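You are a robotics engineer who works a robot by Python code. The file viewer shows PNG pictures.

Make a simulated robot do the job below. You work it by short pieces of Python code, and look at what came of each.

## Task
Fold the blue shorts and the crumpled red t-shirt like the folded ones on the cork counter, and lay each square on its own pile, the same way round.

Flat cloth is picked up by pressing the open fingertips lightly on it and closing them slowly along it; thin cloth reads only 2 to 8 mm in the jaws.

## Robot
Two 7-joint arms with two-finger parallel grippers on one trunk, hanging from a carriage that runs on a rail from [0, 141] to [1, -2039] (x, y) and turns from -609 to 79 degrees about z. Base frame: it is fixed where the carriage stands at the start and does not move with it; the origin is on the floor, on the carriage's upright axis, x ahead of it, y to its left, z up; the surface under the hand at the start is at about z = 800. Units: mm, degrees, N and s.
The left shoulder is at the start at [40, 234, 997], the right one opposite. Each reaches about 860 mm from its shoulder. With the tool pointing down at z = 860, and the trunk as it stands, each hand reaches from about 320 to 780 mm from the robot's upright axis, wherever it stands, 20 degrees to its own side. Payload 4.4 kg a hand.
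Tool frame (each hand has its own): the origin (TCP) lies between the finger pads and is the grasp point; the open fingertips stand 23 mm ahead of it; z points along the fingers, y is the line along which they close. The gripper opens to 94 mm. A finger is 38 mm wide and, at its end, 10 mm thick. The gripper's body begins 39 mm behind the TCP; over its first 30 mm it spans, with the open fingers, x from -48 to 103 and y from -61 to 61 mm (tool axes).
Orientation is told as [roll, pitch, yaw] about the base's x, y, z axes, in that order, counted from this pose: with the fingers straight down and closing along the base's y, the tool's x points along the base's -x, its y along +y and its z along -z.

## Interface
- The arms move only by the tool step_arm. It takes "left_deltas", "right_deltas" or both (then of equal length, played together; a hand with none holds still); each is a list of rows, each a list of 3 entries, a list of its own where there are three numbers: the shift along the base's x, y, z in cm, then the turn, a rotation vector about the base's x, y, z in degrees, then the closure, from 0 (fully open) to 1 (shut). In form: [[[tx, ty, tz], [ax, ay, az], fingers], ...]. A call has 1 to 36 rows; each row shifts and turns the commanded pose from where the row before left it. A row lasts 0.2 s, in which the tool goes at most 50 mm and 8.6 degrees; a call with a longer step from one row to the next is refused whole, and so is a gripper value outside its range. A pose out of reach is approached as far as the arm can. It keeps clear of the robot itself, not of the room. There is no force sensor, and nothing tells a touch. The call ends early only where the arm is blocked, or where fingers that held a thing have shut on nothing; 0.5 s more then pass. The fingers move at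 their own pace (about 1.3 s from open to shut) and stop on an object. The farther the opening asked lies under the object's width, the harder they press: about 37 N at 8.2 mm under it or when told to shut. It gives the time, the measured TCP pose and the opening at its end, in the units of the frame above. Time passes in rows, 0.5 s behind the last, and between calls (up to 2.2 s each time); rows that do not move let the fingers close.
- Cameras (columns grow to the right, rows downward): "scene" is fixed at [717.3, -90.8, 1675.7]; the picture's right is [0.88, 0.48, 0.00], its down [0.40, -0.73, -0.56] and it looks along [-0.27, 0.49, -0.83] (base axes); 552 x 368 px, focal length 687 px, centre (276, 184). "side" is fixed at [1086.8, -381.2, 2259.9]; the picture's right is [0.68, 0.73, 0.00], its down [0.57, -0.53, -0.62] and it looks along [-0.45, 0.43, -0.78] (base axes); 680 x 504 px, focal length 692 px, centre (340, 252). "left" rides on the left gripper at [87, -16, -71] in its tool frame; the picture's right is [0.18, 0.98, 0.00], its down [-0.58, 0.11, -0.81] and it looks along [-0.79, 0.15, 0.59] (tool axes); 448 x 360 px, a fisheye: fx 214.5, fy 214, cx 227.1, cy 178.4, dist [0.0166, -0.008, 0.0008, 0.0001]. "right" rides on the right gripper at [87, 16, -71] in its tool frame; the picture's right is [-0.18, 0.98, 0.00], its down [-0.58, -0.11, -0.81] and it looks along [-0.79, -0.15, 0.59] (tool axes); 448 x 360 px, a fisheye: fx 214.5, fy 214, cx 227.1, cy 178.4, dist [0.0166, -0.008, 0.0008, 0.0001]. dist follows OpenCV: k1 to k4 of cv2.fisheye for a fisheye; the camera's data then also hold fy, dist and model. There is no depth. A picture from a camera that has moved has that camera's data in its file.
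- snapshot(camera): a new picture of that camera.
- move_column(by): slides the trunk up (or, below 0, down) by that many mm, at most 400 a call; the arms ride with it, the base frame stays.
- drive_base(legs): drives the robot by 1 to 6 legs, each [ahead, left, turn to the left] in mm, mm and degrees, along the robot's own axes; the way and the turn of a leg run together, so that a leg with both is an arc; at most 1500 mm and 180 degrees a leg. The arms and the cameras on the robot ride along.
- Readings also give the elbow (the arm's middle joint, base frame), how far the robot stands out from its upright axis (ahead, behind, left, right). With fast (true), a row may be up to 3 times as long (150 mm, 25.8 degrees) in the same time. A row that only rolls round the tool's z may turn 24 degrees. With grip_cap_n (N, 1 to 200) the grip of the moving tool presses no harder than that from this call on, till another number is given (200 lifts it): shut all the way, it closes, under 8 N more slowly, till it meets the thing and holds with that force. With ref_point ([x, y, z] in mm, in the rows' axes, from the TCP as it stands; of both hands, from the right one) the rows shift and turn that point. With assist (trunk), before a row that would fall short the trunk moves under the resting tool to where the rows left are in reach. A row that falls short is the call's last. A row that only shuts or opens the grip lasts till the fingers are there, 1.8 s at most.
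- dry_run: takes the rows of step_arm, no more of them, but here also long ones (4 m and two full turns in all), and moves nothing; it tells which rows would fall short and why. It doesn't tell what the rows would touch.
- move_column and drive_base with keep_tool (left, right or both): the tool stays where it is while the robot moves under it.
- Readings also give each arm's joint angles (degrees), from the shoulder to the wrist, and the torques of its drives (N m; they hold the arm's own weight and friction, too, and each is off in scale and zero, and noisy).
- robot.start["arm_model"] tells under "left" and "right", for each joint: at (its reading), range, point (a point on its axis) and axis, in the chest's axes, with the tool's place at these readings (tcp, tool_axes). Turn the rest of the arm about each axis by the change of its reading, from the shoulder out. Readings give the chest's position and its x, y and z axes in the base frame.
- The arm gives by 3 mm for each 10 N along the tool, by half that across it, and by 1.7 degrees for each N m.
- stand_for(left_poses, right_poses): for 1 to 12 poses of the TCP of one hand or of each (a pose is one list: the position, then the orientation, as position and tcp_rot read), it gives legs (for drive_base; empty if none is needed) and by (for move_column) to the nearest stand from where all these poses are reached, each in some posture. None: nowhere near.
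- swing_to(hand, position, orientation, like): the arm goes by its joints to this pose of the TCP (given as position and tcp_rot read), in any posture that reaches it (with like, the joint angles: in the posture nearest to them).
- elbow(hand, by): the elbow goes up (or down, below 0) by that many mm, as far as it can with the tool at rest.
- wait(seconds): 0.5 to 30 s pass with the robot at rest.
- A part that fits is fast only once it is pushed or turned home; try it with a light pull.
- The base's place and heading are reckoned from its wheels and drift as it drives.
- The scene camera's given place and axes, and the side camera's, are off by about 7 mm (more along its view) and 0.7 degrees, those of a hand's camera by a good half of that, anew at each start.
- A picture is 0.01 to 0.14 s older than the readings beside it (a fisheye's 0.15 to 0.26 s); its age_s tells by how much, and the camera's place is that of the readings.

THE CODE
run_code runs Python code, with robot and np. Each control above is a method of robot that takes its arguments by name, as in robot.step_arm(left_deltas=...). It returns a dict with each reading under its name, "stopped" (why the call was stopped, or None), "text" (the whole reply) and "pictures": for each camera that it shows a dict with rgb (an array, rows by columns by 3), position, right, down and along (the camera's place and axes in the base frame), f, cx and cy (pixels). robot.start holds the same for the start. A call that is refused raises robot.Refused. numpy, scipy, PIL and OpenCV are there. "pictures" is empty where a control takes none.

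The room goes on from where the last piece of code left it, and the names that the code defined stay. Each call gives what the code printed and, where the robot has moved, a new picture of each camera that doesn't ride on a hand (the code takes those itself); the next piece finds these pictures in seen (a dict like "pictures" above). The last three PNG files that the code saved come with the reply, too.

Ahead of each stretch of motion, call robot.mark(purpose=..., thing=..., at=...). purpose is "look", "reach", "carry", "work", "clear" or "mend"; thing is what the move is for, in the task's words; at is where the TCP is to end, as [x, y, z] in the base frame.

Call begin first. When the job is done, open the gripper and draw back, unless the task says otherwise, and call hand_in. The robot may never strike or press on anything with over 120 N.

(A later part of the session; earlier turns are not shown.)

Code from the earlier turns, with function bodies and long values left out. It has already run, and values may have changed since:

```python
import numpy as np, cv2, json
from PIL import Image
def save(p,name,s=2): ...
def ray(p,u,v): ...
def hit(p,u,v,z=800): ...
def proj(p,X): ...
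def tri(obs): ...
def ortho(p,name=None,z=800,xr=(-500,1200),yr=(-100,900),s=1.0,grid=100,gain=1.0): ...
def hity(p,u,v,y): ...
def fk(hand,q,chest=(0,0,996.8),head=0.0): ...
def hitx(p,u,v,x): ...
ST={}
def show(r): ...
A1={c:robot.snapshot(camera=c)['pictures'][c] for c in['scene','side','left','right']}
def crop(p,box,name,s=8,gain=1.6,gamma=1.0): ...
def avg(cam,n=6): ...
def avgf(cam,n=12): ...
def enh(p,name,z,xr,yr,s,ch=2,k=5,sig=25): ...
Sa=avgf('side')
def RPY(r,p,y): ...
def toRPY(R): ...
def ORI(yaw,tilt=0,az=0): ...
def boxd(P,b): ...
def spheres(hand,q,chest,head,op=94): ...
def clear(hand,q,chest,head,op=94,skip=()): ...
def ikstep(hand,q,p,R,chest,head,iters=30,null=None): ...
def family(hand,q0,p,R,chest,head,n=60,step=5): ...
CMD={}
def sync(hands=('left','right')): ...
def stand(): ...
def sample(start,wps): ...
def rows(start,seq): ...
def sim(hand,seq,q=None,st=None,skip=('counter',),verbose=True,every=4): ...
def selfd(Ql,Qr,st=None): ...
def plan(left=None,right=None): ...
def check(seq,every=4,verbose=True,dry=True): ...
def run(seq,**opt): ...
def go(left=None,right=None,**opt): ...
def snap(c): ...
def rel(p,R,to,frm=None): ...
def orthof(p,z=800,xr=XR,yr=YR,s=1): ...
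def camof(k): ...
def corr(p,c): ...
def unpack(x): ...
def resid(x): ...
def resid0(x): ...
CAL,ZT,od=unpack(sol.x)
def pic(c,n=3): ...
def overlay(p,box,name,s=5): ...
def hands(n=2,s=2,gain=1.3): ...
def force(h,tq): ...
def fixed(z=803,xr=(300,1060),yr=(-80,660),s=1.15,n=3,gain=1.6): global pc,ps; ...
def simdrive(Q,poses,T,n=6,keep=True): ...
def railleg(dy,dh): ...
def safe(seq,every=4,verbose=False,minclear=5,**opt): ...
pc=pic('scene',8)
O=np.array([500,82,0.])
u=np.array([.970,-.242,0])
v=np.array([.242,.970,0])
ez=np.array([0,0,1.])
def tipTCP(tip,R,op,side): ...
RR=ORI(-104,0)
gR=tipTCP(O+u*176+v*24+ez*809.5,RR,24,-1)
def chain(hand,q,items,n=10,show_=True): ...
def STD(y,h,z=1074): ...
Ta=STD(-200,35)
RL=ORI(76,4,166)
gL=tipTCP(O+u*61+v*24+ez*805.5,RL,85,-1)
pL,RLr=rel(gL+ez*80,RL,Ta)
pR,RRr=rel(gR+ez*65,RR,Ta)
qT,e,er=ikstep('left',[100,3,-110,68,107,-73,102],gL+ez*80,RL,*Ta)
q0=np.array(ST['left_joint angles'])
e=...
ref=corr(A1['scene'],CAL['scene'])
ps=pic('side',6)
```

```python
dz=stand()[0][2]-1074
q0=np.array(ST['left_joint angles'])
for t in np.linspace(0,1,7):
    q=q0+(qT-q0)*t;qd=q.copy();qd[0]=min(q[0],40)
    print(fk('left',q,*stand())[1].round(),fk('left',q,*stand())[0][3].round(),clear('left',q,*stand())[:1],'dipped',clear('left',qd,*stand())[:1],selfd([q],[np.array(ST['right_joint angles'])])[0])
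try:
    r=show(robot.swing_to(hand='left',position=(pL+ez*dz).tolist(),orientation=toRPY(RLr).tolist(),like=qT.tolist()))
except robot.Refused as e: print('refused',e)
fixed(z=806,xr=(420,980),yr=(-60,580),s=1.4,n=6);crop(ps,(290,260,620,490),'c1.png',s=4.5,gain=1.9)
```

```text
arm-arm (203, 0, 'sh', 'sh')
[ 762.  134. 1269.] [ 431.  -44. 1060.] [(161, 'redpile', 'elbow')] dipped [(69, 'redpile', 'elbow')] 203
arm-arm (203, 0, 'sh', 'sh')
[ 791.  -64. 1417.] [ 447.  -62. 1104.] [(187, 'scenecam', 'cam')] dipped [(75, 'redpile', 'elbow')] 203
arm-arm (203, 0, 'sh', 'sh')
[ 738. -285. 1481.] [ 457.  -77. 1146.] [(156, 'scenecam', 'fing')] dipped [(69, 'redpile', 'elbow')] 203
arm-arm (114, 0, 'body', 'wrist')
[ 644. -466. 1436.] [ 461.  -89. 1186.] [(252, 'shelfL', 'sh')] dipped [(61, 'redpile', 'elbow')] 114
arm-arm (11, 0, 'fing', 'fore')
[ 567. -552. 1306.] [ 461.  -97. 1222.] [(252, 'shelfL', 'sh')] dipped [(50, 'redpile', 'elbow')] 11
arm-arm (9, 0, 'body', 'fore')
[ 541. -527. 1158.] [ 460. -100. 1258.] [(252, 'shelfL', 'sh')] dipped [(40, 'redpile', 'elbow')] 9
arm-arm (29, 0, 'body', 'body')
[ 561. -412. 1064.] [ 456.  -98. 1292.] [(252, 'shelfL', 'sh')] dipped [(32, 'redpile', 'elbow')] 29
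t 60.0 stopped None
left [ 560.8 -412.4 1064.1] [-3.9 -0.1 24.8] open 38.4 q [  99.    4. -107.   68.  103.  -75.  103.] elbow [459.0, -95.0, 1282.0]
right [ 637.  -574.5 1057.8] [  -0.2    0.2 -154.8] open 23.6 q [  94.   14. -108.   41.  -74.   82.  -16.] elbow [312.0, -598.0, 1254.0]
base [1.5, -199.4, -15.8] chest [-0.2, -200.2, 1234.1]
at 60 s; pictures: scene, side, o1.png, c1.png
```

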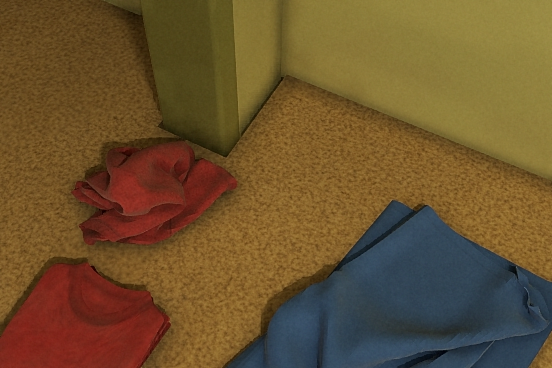

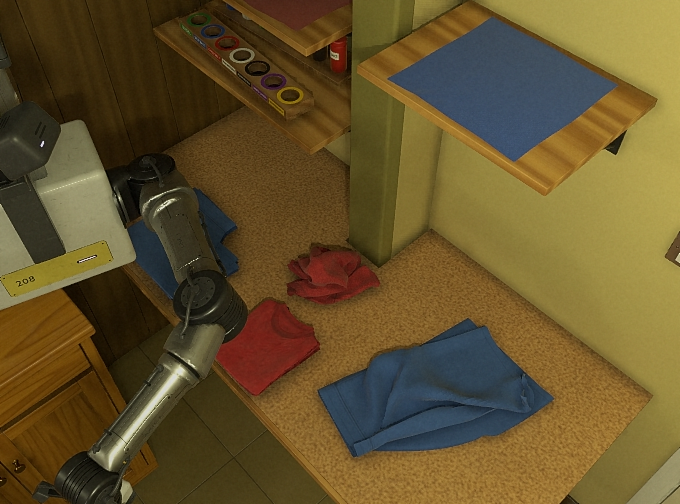

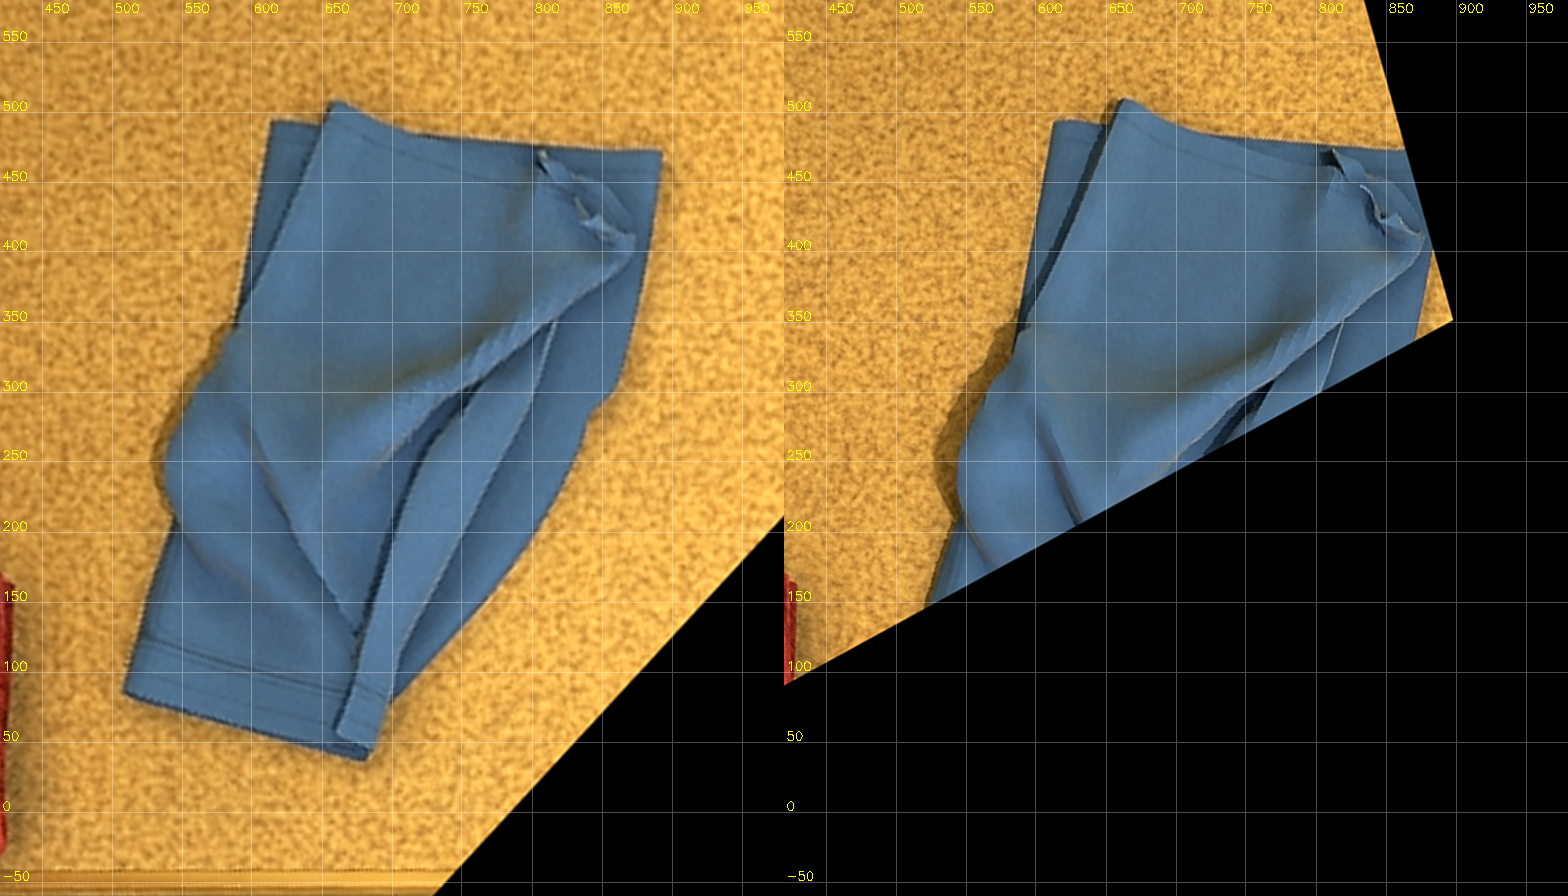

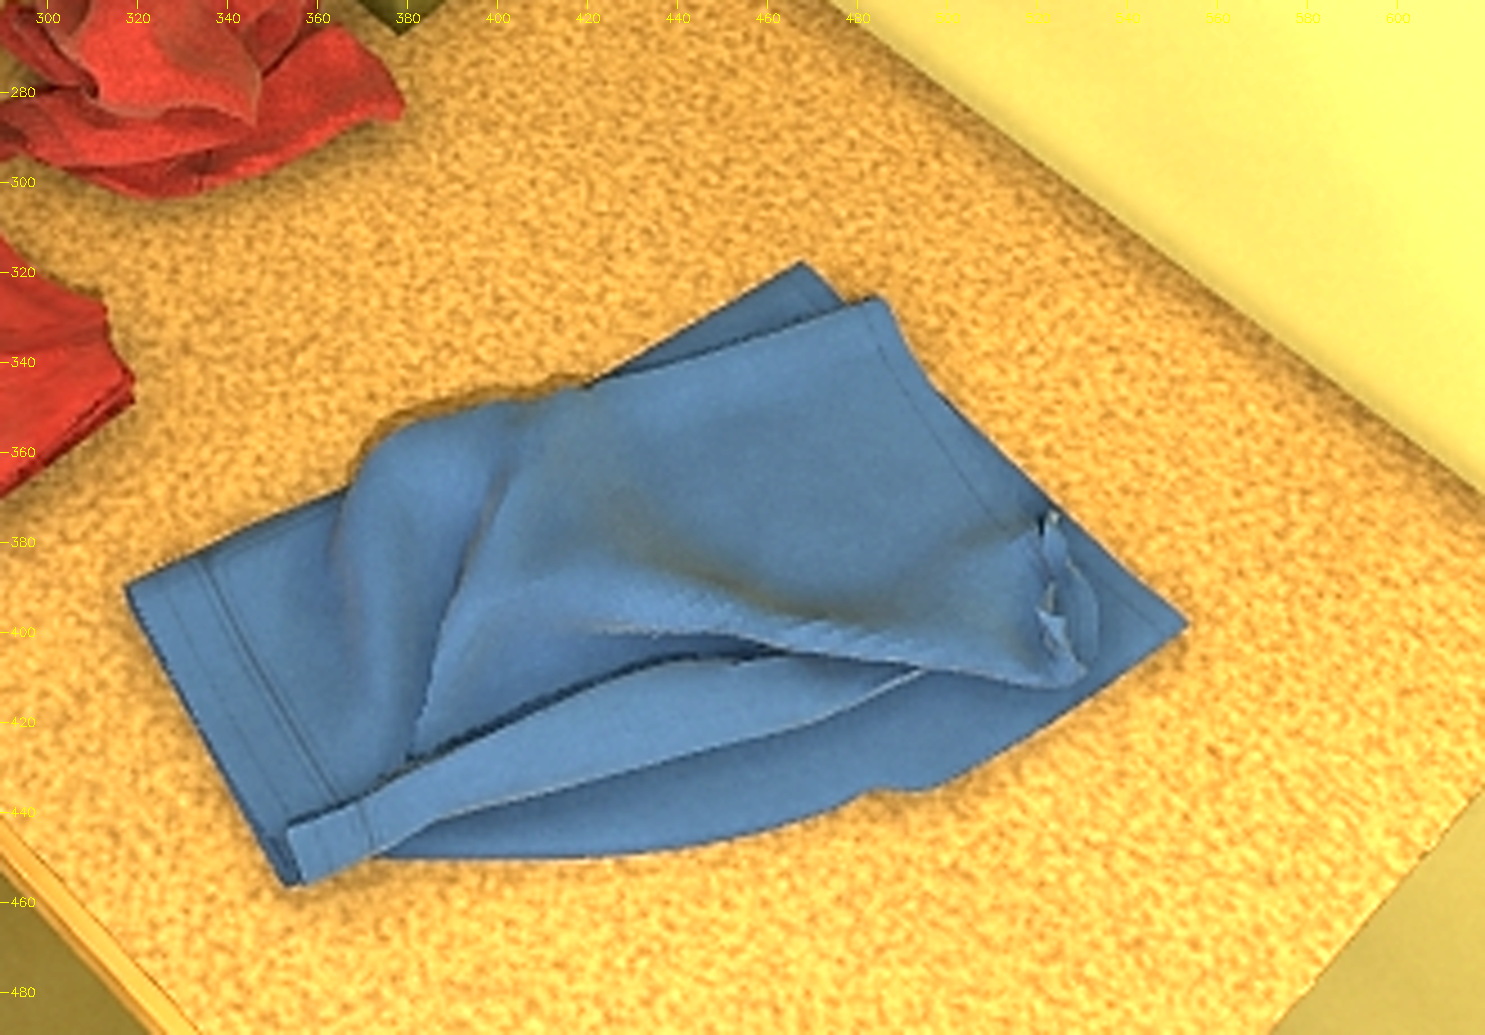

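```python
robot.mark(purpose='mend',thing='the blue shorts',at=[518,102,905])
r=show(robot.move_column(by=-160))
r=show(robot.drive_base(legs=[[0,0,50.8]]));sync();CMD['left'][2]=38.4;CMD['right'][2]=23.6
pl,pr=hands(4)
a=ortho(pl,None,z=812,xr=(460,760),yr=(-20,260),s=3,grid=20,gain=1.7);b=ortho(pr,None,z=815,xr=(460,760),yr=(-20,260),s=3,grid=20,gain=1.7)
Image.fromarray(np.hstack([a,b])).save('o1.png')
psold=ps
```

```text
t 62.5 stopped None
left [ 561.3 -412.5  905.3] [-4.  -0.1 24.8] open 38.4 q [  98.    4. -106.   68.  103.  -75.  103.] elbow [459.0, -95.0, 1123.0]
right [ 637.1 -574.8  898.6] [  -0.2    0.2 -154.8] open 23.6 q [  94.   14. -106.   41.  -76.   83.  -16.] elbow [312.0, -599.0, 1094.0]
base [1.5, -199.4, -15.8] chest [0.0, -200.2, 1076.9]
t 65.3 stopped None
left [516.7 104.5 904.3] [-4.  -0.1 76. ] open 38.4 q [  98.    4. -106.   68.  103.  -75.  103.] elbow [206.0, 224.0, 1122.0]
right [691.1  61.6 898. ] [-2.000e-01  1.000e-01 -1.036e+02] open 23.6 q [  94.   14. -106.   41.  -76.   83.  -16.] elbow [507.0, -206.0, 1093.0]
base [0.4, -198.9, 35.2] chest [-0.1, -200.3, 1076.8]
at 65 s; pictures: scene, side, hands.png, o1.png
```

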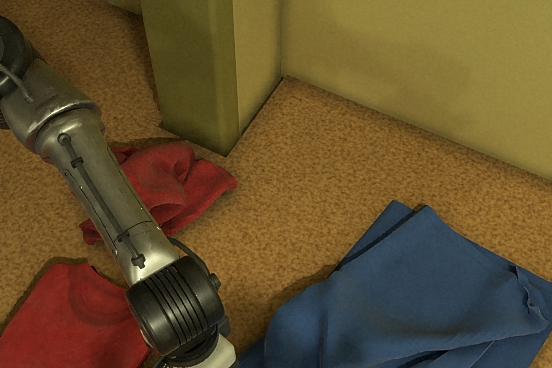

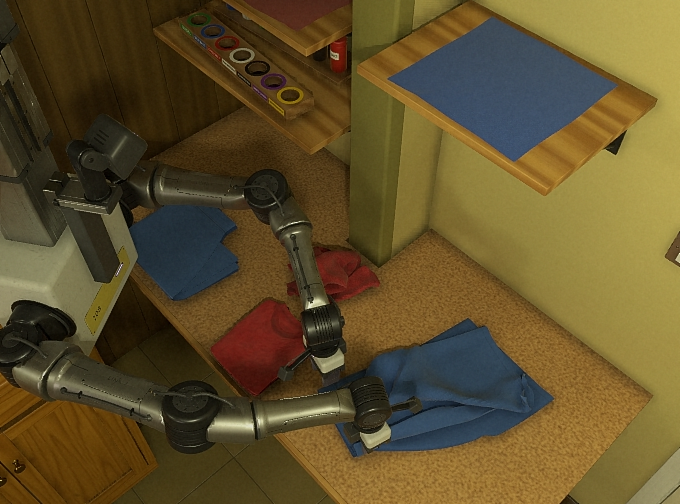

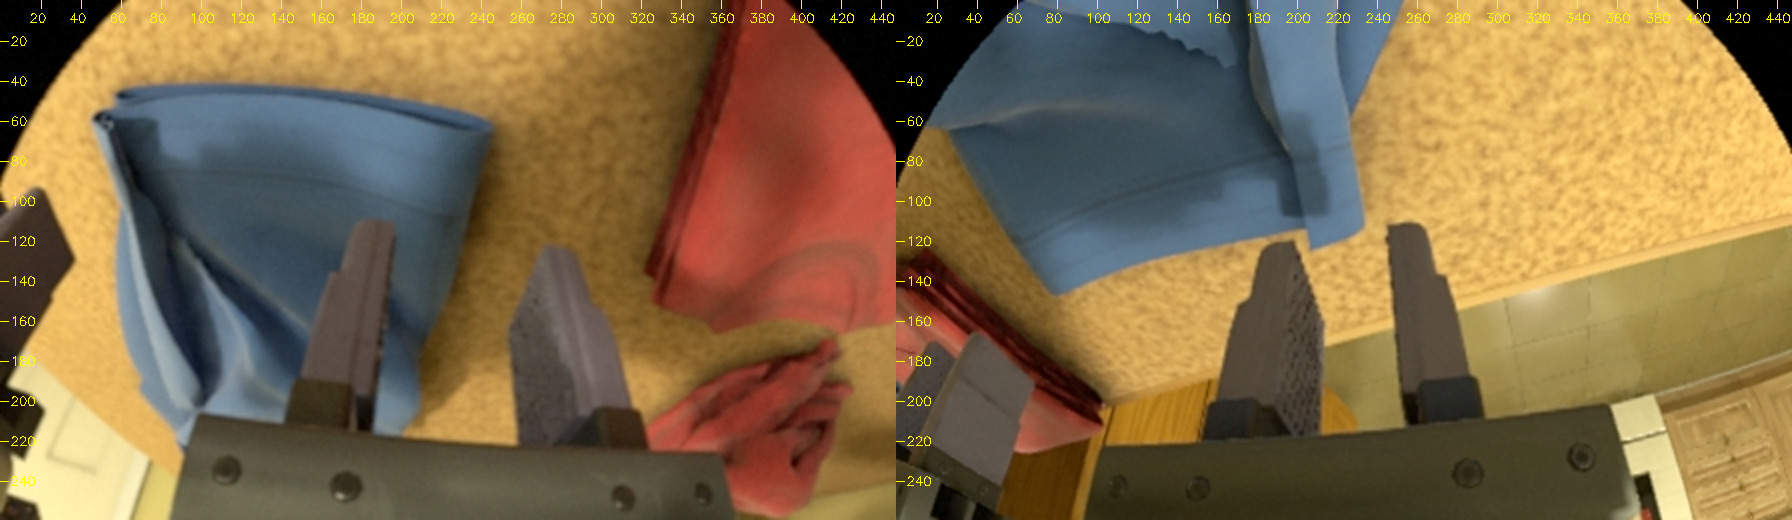

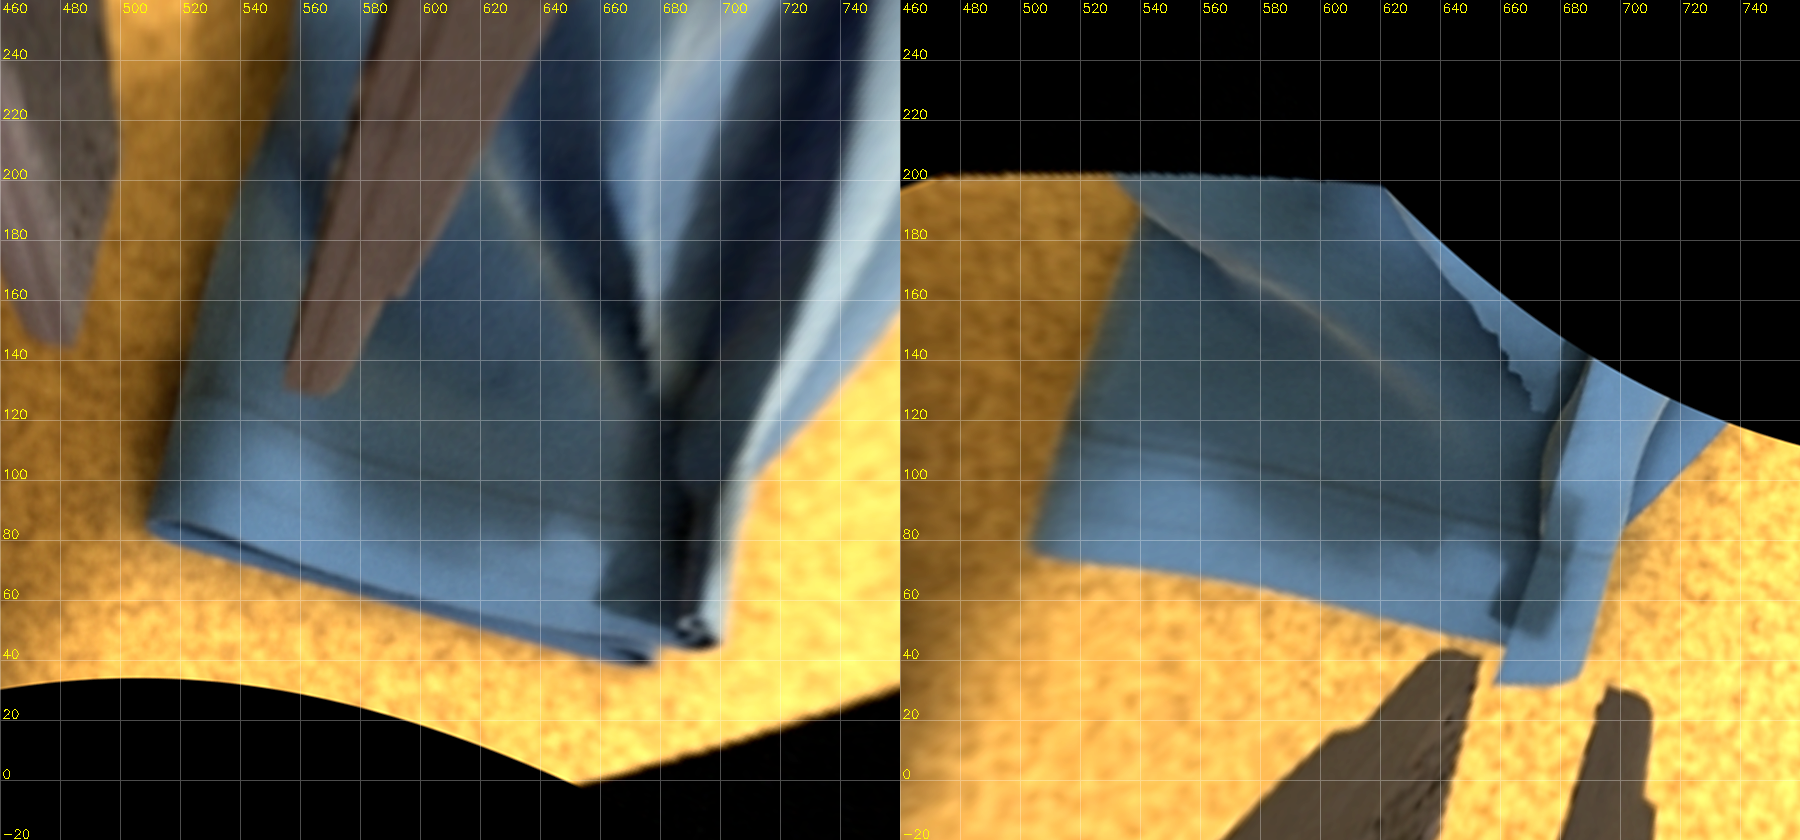

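```python
print('flap corner',tri([(pr,206.5,124),(psold,353.5,443)]),'flap fold',tri([(pr,232,116),(psold,357,456),(pl,47,58)]),'low corner',tri([(pl,58,47),(psold,353,456)]))
O=np.array([510,82,0.]);u=np.array([.968,-.250,0]);v=np.array([.250,.968,0])
RL=ORI(75.5,3,165.5);RR=ORI(-104.5,0)
tipL=O+u*58+v*24+ez*805;tipR=O+u*166+v*22+ez*810
gL=tipTCP(tipL,RL,80,-1);gR=tipTCP(tipR,RR,24,-1);print(gL,gR,tipR)
robot.mark(purpose='mend',thing='the blue shorts',at=gL.round().tolist())
r=safe(plan(left=[(5,gL+ez*15,RL,80),(3,gL,None,80)],right=[(5,gR+ez*18,RR,24),(3,gR,None,24)]))
if r: pl,pr=hands(2)
```

```text
flap corner (array([668.,  49., 838.]), [0.1, 0.1]) flap fold (array([687. ,  40.4, 822.3]), [3.0, 2.7, 3.4]) low corner (array([679.8,  38.5, 807.6]), [1.3, 1.3])
[528.43849813 102.03501132 825.66569722] [691.67836225  57.78991994 833.        ] [676.188  61.796 810.   ]
left worst ((46, 'redpile', 'body'), 7)
right worst ((169, 'cab', 'sh'), 0)
arm-arm (17, 4, 'body', 'body')
every row is in reach
t 67.1 stopped None
left [528.3 102.6 827.2] [-3.4 -0.1 75.5] open 79.7 q [  91.    0. -109.   61.  100.  -70.  100.] elbow [220.0, 206.0, 1074.0]
right [691.4  58.6 833.9] [-3.000e-01  1.000e-01 -1.046e+02] open 23.6 q [  88.   14. -107.   39.  -77.   78.  -16.] elbow [505.0, -203.0, 1058.0]
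base [0.4, -198.9, 35.2] chest [0.0, -200.0, 1076.8]
left off cmd [-0.1  0.6  1.5] torq [21.29, 0.91, 5.64, -1.52, -0.04, 0.23, 0.14]
right off cmd [-0.3  0.8  0.9] torq [23.94, -0.06, 4.04, -2.57, 0.08, -0.15, 0.01]
at 67 s; pictures: scene, side, hands.png
```

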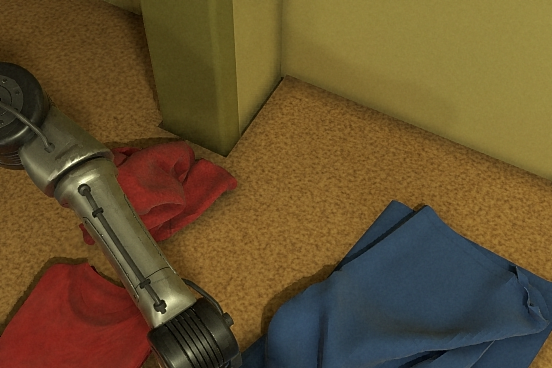

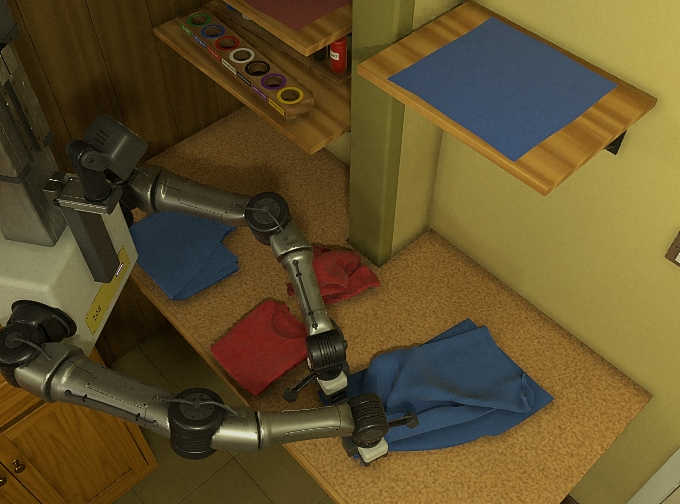

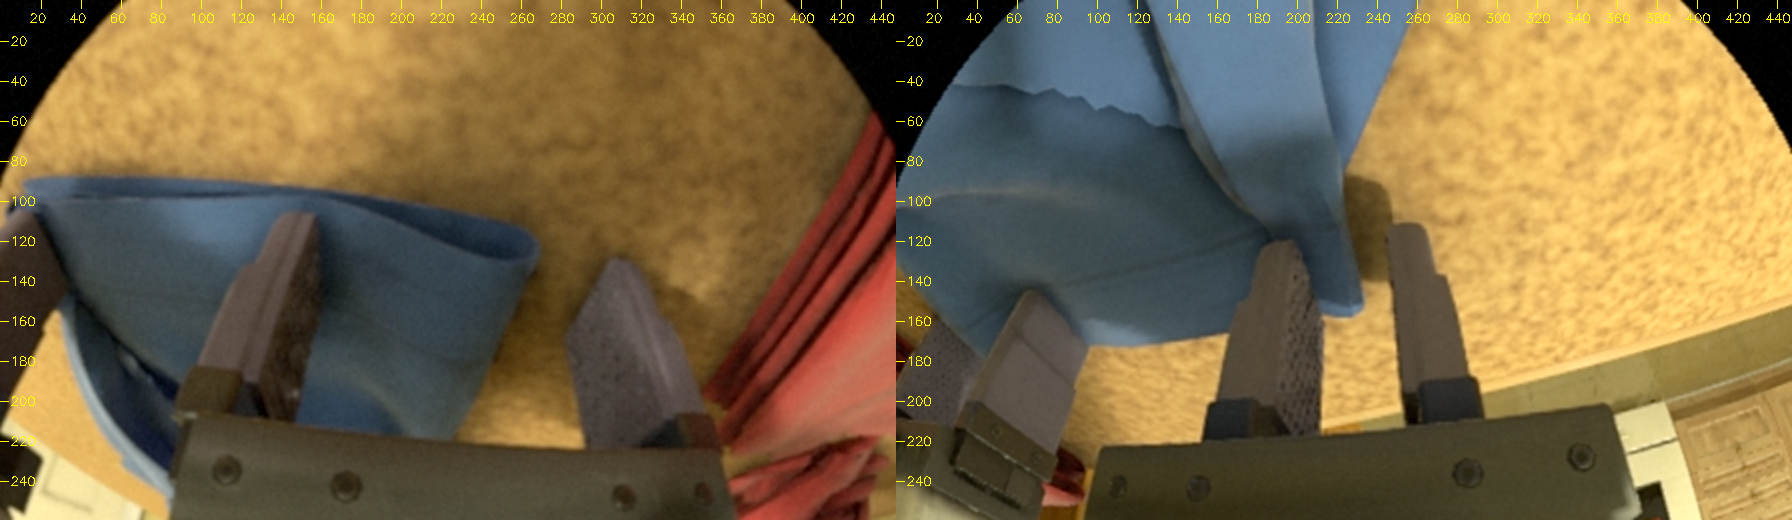

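```python
tipL2=tipL-u*36
seq=plan(left=[(8,tipTCP(tipL2,RL,44,-1),RL,44)],right=[(8,gR+u*10,None,24)])
r=safe(seq)
if r: pl,pr=hands(2)
```

```text
left worst ((37, 'redpile', 'body'), 6)
right worst ((170, 'cab', 'sh'), 0)
arm-arm (20, 0, 'body', 'body')
every row is in reach
t 69.7 stopped None
left [512.  106.3 828.3] [-3.4 -0.2 75.6] open 44.4 q [  92.    3. -110.   67.   99.  -70.  103.] elbow [209.0, 223.0, 1080.0]
right [701.4  56.  833.5] [-3.000e-01  1.000e-01 -1.046e+02] open 23.6 q [  88.   13. -107.   35.  -77.   78.  -18.] elbow [501.0, -197.0, 1054.0]
base [0.4, -198.9, 35.2] chest [0.5, -200.0, 1076.7]
left off cmd [ 1.  -0.2  1.7] torq [20.43, 0.83, 5.96, -1.32, 0.07, -0.36, 0.07]
right off cmd [0.  0.7 0.5] torq [24.41, 0.25, 3.45, -2.6, 0.05, 0.03, 0.04]
at 70 s; pictures: scene, side, hands.png
```

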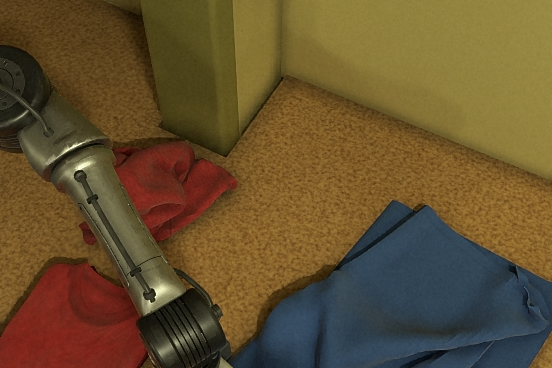

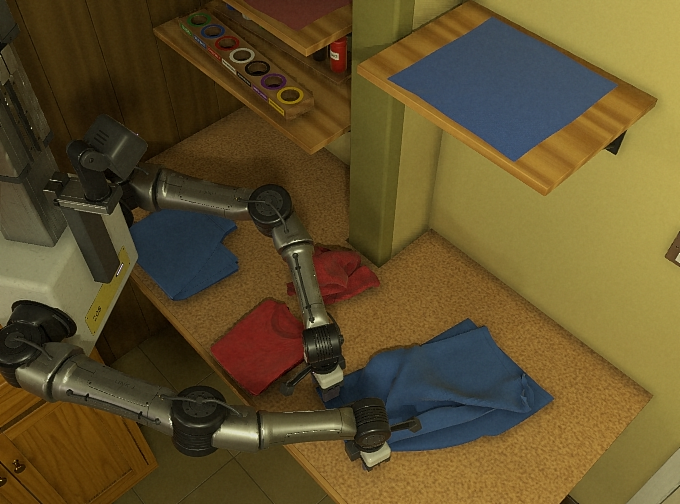

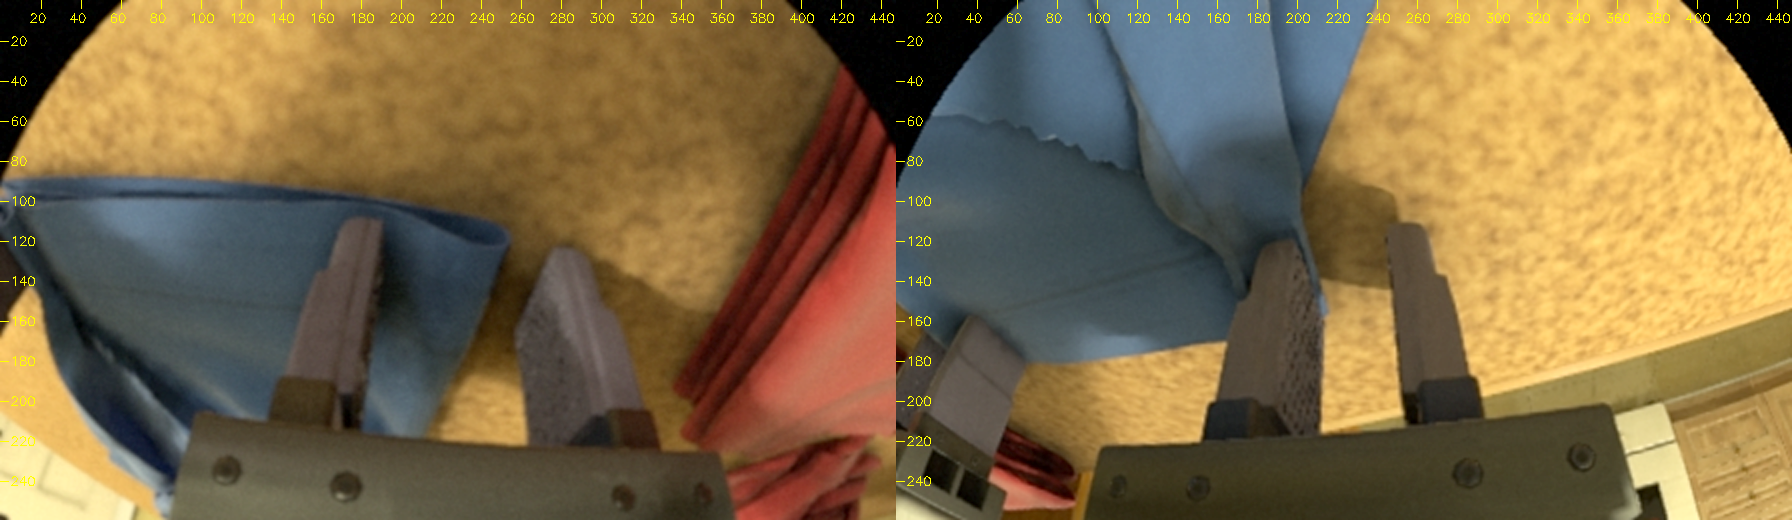

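```python
pl,pr=hands(4)
a=ortho(pl,None,z=806,xr=(460,760),yr=(0,180),s=3,grid=20,gain=1.7);b=ortho(pr,None,z=810,xr=(460,760),yr=(0,180),s=3,grid=20,gain=1.7)
Image.fromarray(np.hstack([a,b])).save('o1.png')
crop(pl,(0,60,280,220),'c1.png',s=6,gain=1.6,gamma=.8);crop(pr,(60,40,280,200),'c2.png',s=6,gain=1.6,gamma=.8)
```

```text
at 70 s; pictures: o1.png, c1.png, c2.png
```

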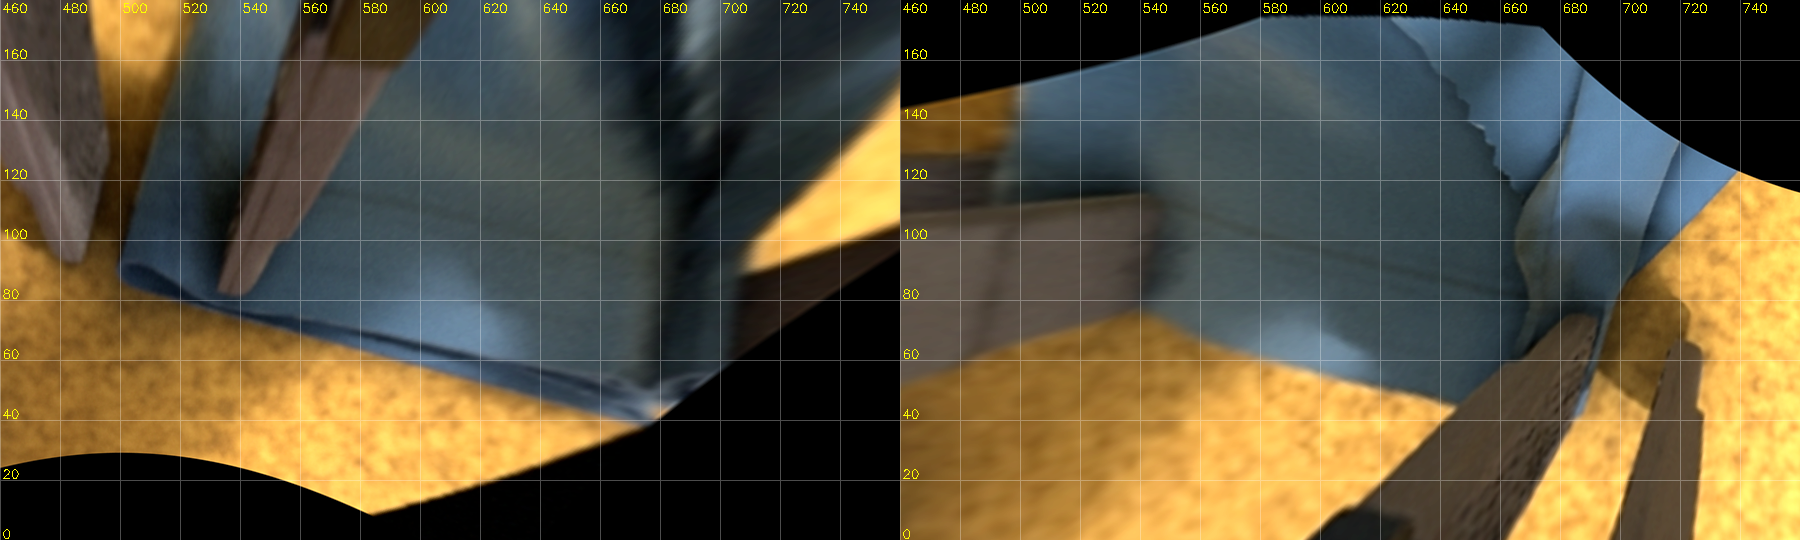

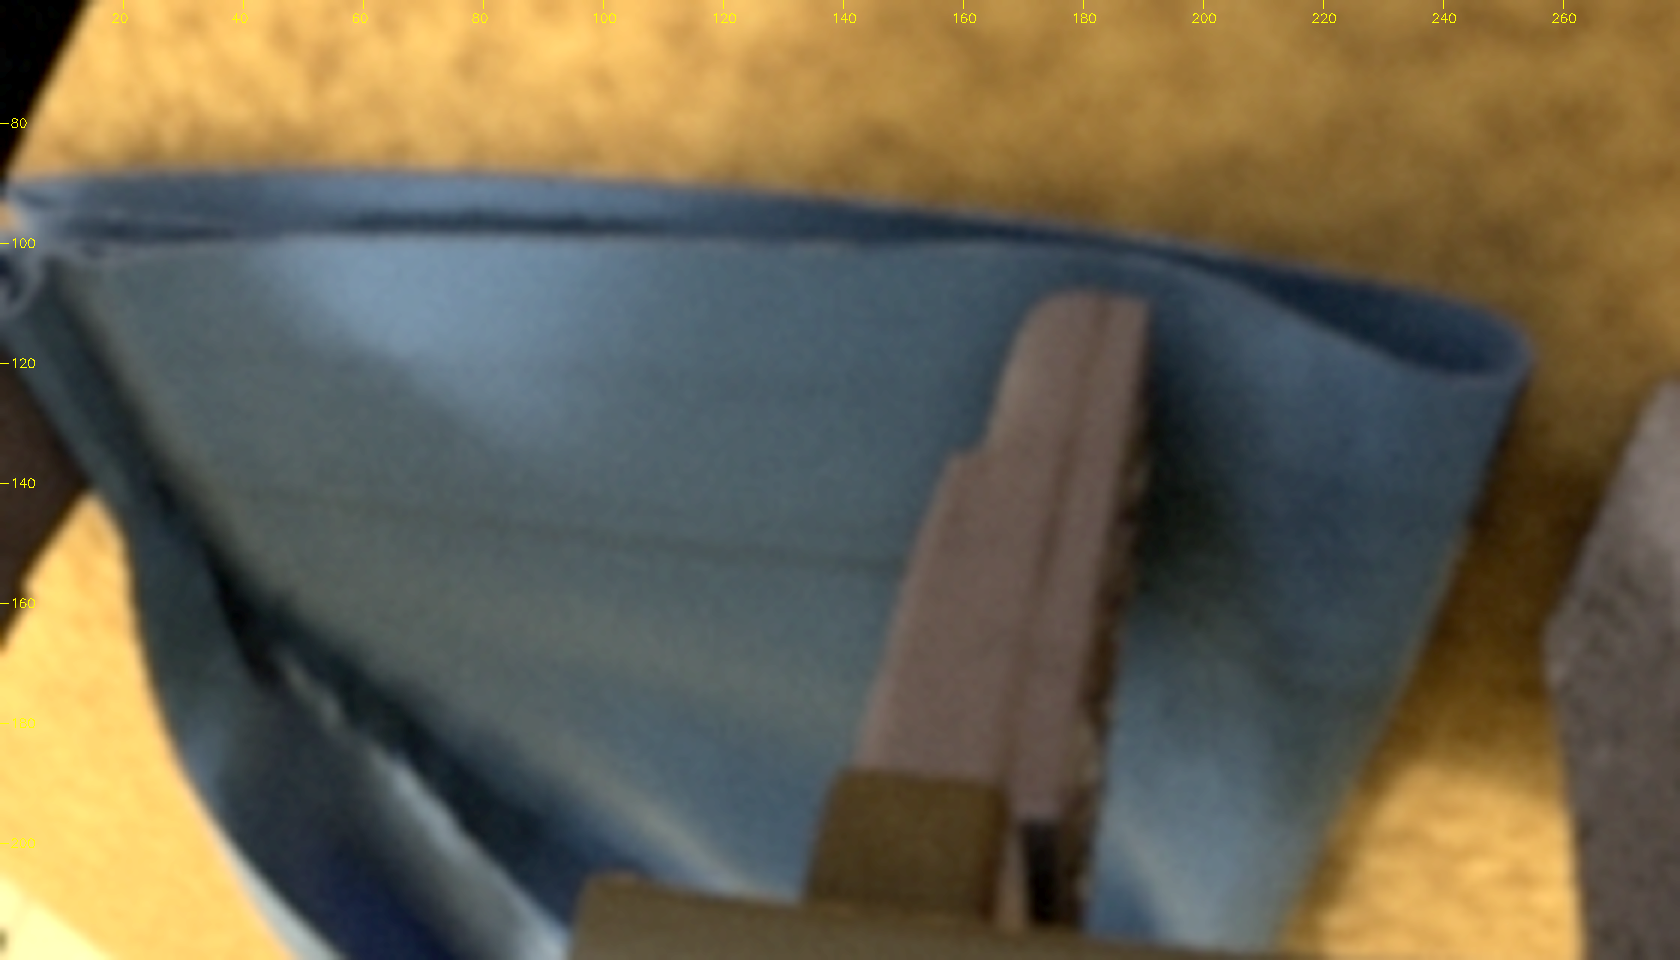

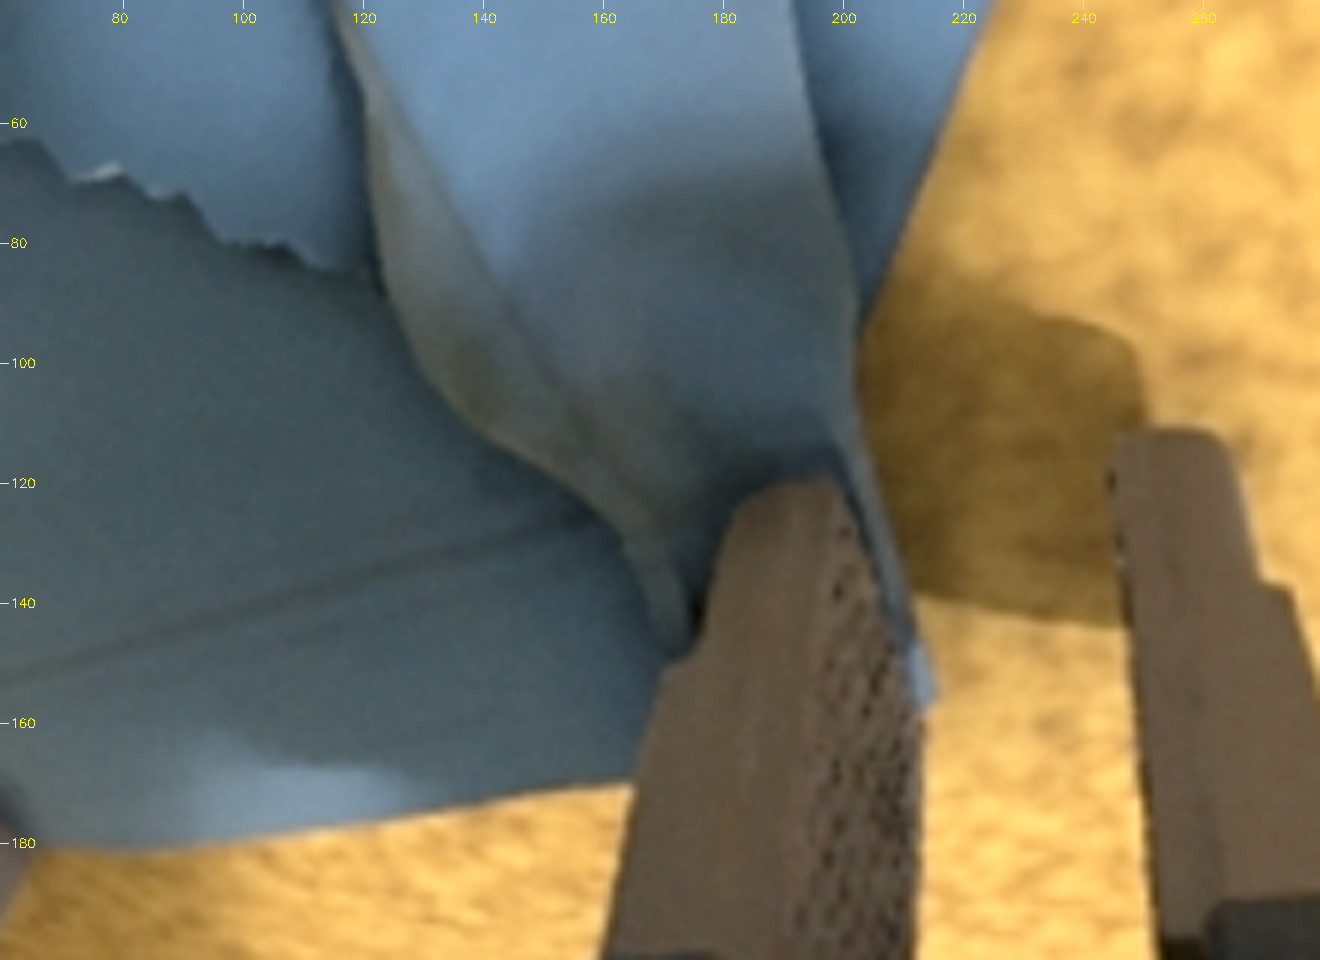

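```python
t0=O+u*176+v*22
W=lambda du,z:tipTCP(t0+u*du+ez*z,RR,24,-1)
seq=plan(right=[(3,W(-8,838),None,24),(2,W(-36,834),None,24),(3,W(-40,809.5),None,24),(5,W(10,808.5),None,24),(2,W(26,806.5),None,24),(3,W(24,845),None,24)])
r=safe(seq,minclear=0)
if r: pl,pr=hands(3);crop(pic('side'),(290,260,620,490),'c1.png',s=4.5,gain=1.9)
```

```text
right worst ((168, 'redpile', 'body'), 7)
arm-arm (4, 7, 'body', 'body')
every row is in reach
t 73.8 stopped None
left [511.5 106.6 828.2] [-3.4 -0.2 75.6] open 44.2 q [  92.    3. -110.   67.   99.  -70.  103.] elbow [209.0, 224.0, 1080.0]
right [723.8  49.5 867.7] [-1.000e-01  1.000e-01 -1.046e+02] open 23.6 q [  89.   10. -105.   26.  -76.   83.  -25.] elbow [493.0, -180.0, 1063.0]
base [0.4, -198.9, 35.2] chest [0.2, -200.0, 1076.6]
right off cmd [-0.8  0.2 -0.3] torq [25.86, 0.03, 2.81, -2.45, 0.07, -0.07, 0.02]
at 74 s; pictures: scene, side, hands.png, c1.png
```

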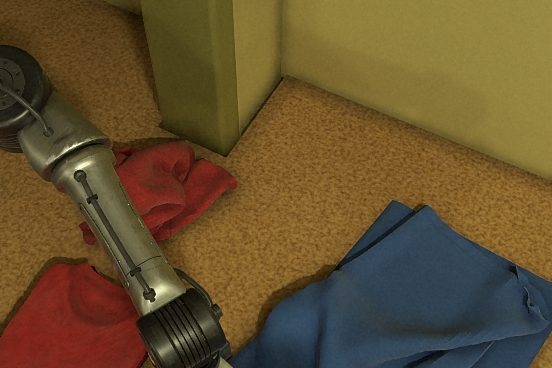

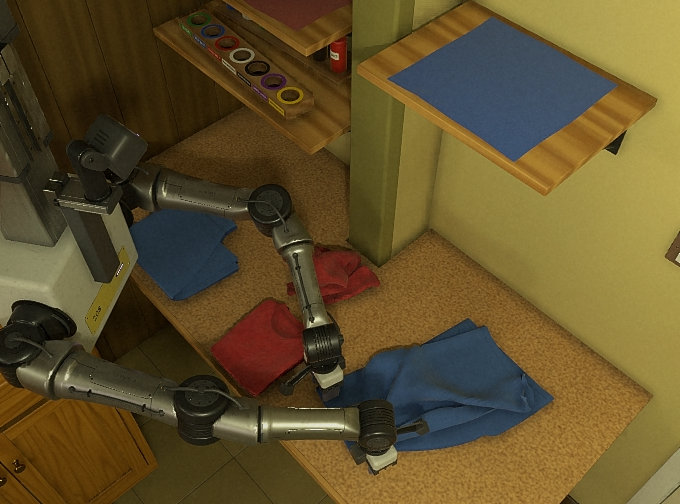

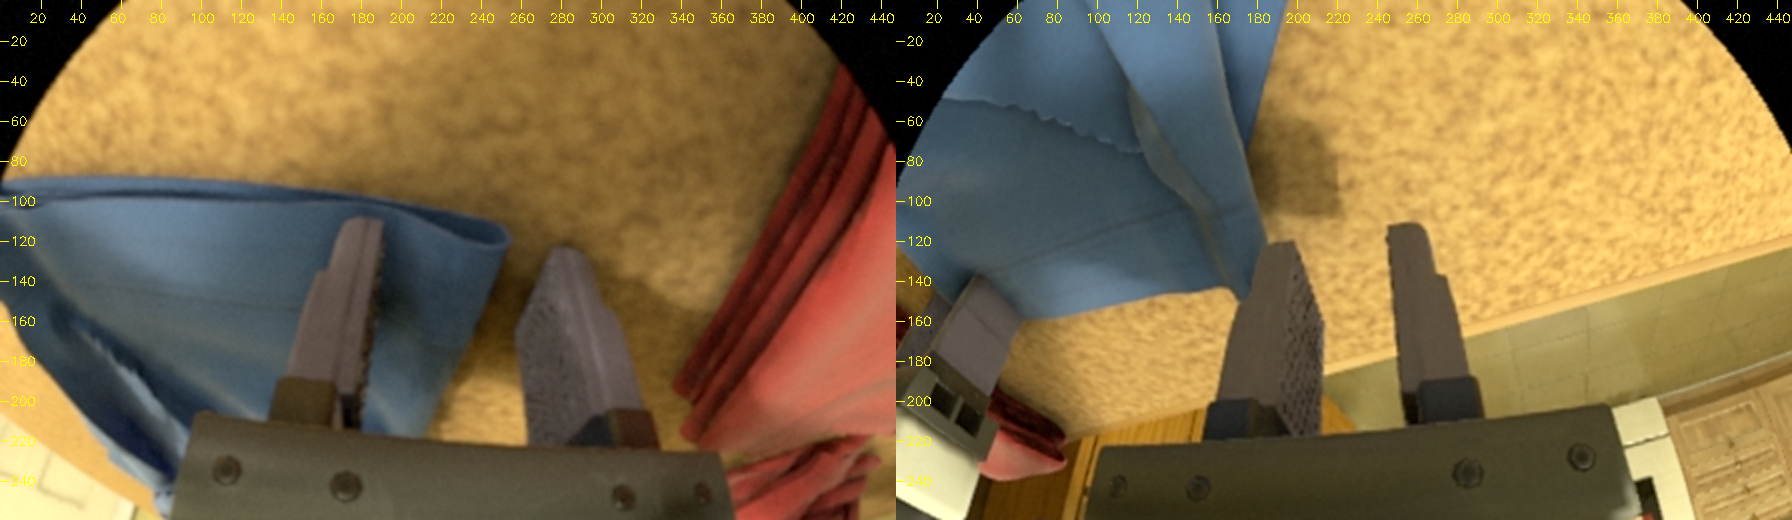

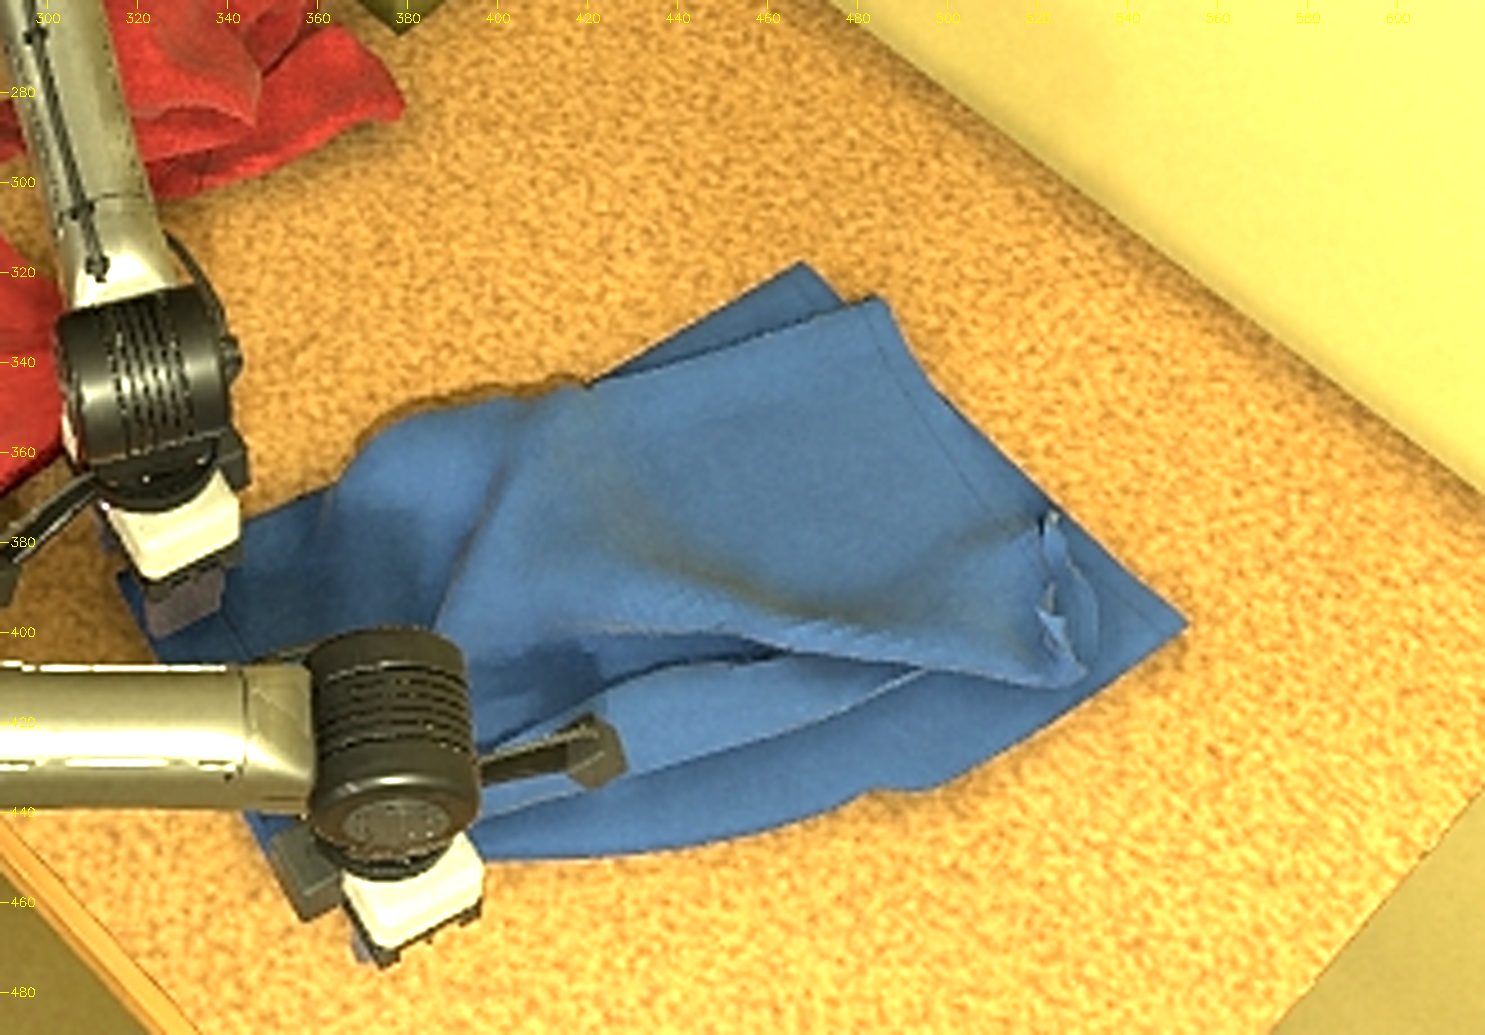

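```python
def scoop(tip_in,out_dir,yaw,op,zout,side,maxroll=12):
    "inner fingertip at tip_in, the outer one toward out_dir at height zout"
    roll=float(np.clip(np.degrees(np.arcsin(np.clip((tip_in[2]-zout)/(op+8),-1,1))),-maxroll,maxroll))
    R=ORI(yaw,roll,np.degrees(np.arctan2(out_dir[1],out_dir[0])));return tipTCP(tip_in,R,op,side),R
tip=O+u*37+v*26+ez*805.3
wp=[]
p,R=scoop(tip+ez*7-u*7,-u,75.5,52,807,-1);wp.append((2,p,R,52))
p,R=scoop(tip,-u,75.5,60,800.3,-1);wp.append((3,p,R,60))
for op in(45,30,16): p,R=scoop(tip,-u,75.5,op,800.5,-1);wp.append((3,p,R,op))
p,R=scoop(tip,-u,75.5,9,800.5,-1);wp+=[(2,p,R,0),(2,None,None,0)]
robot.mark(purpose='reach',thing='the blue shorts',at=p.round().tolist())
r=safe(plan(left=wp,right=[(8,[730,20,900],None,40)]))
if r: pl,pr=hands(3)
```

```text
left worst ((38, 'redpile', 'body'), 4)
right worst ((169, 'cab', 'sh'), 0)
arm-arm (75, 0, 'body', 'body')
every row is in reach
t 78.3 stopped None
left [538.6 102.6 828.7] [-11.8  -0.1  75.7] open 8.8 q [  90.    3. -107.   65.   95.  -63.  103.] elbow [211.0, 222.0, 1070.0]
right [730.2  20.7 900.4] [   0.     0.2 -104.6] open 39.6 q [  93.   18. -105.   37.  -77.   84.  -21.] elbow [515.0, -225.0, 1089.0]
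base [0.4, -198.9, 35.2] chest [-0.2, -199.7, 1076.7]
left off cmd [-1.   1.4  2.7] torq [20.29, -0.42, 6.55, -1.29, -0.13, 0.67, -0.01]
right off cmd [0.2 0.7 0.4] torq [24.74, -0.64, 4.16, -2.63, 0.13, 0.07, 0.04]
at 78 s; pictures: scene, side, hands.png
```

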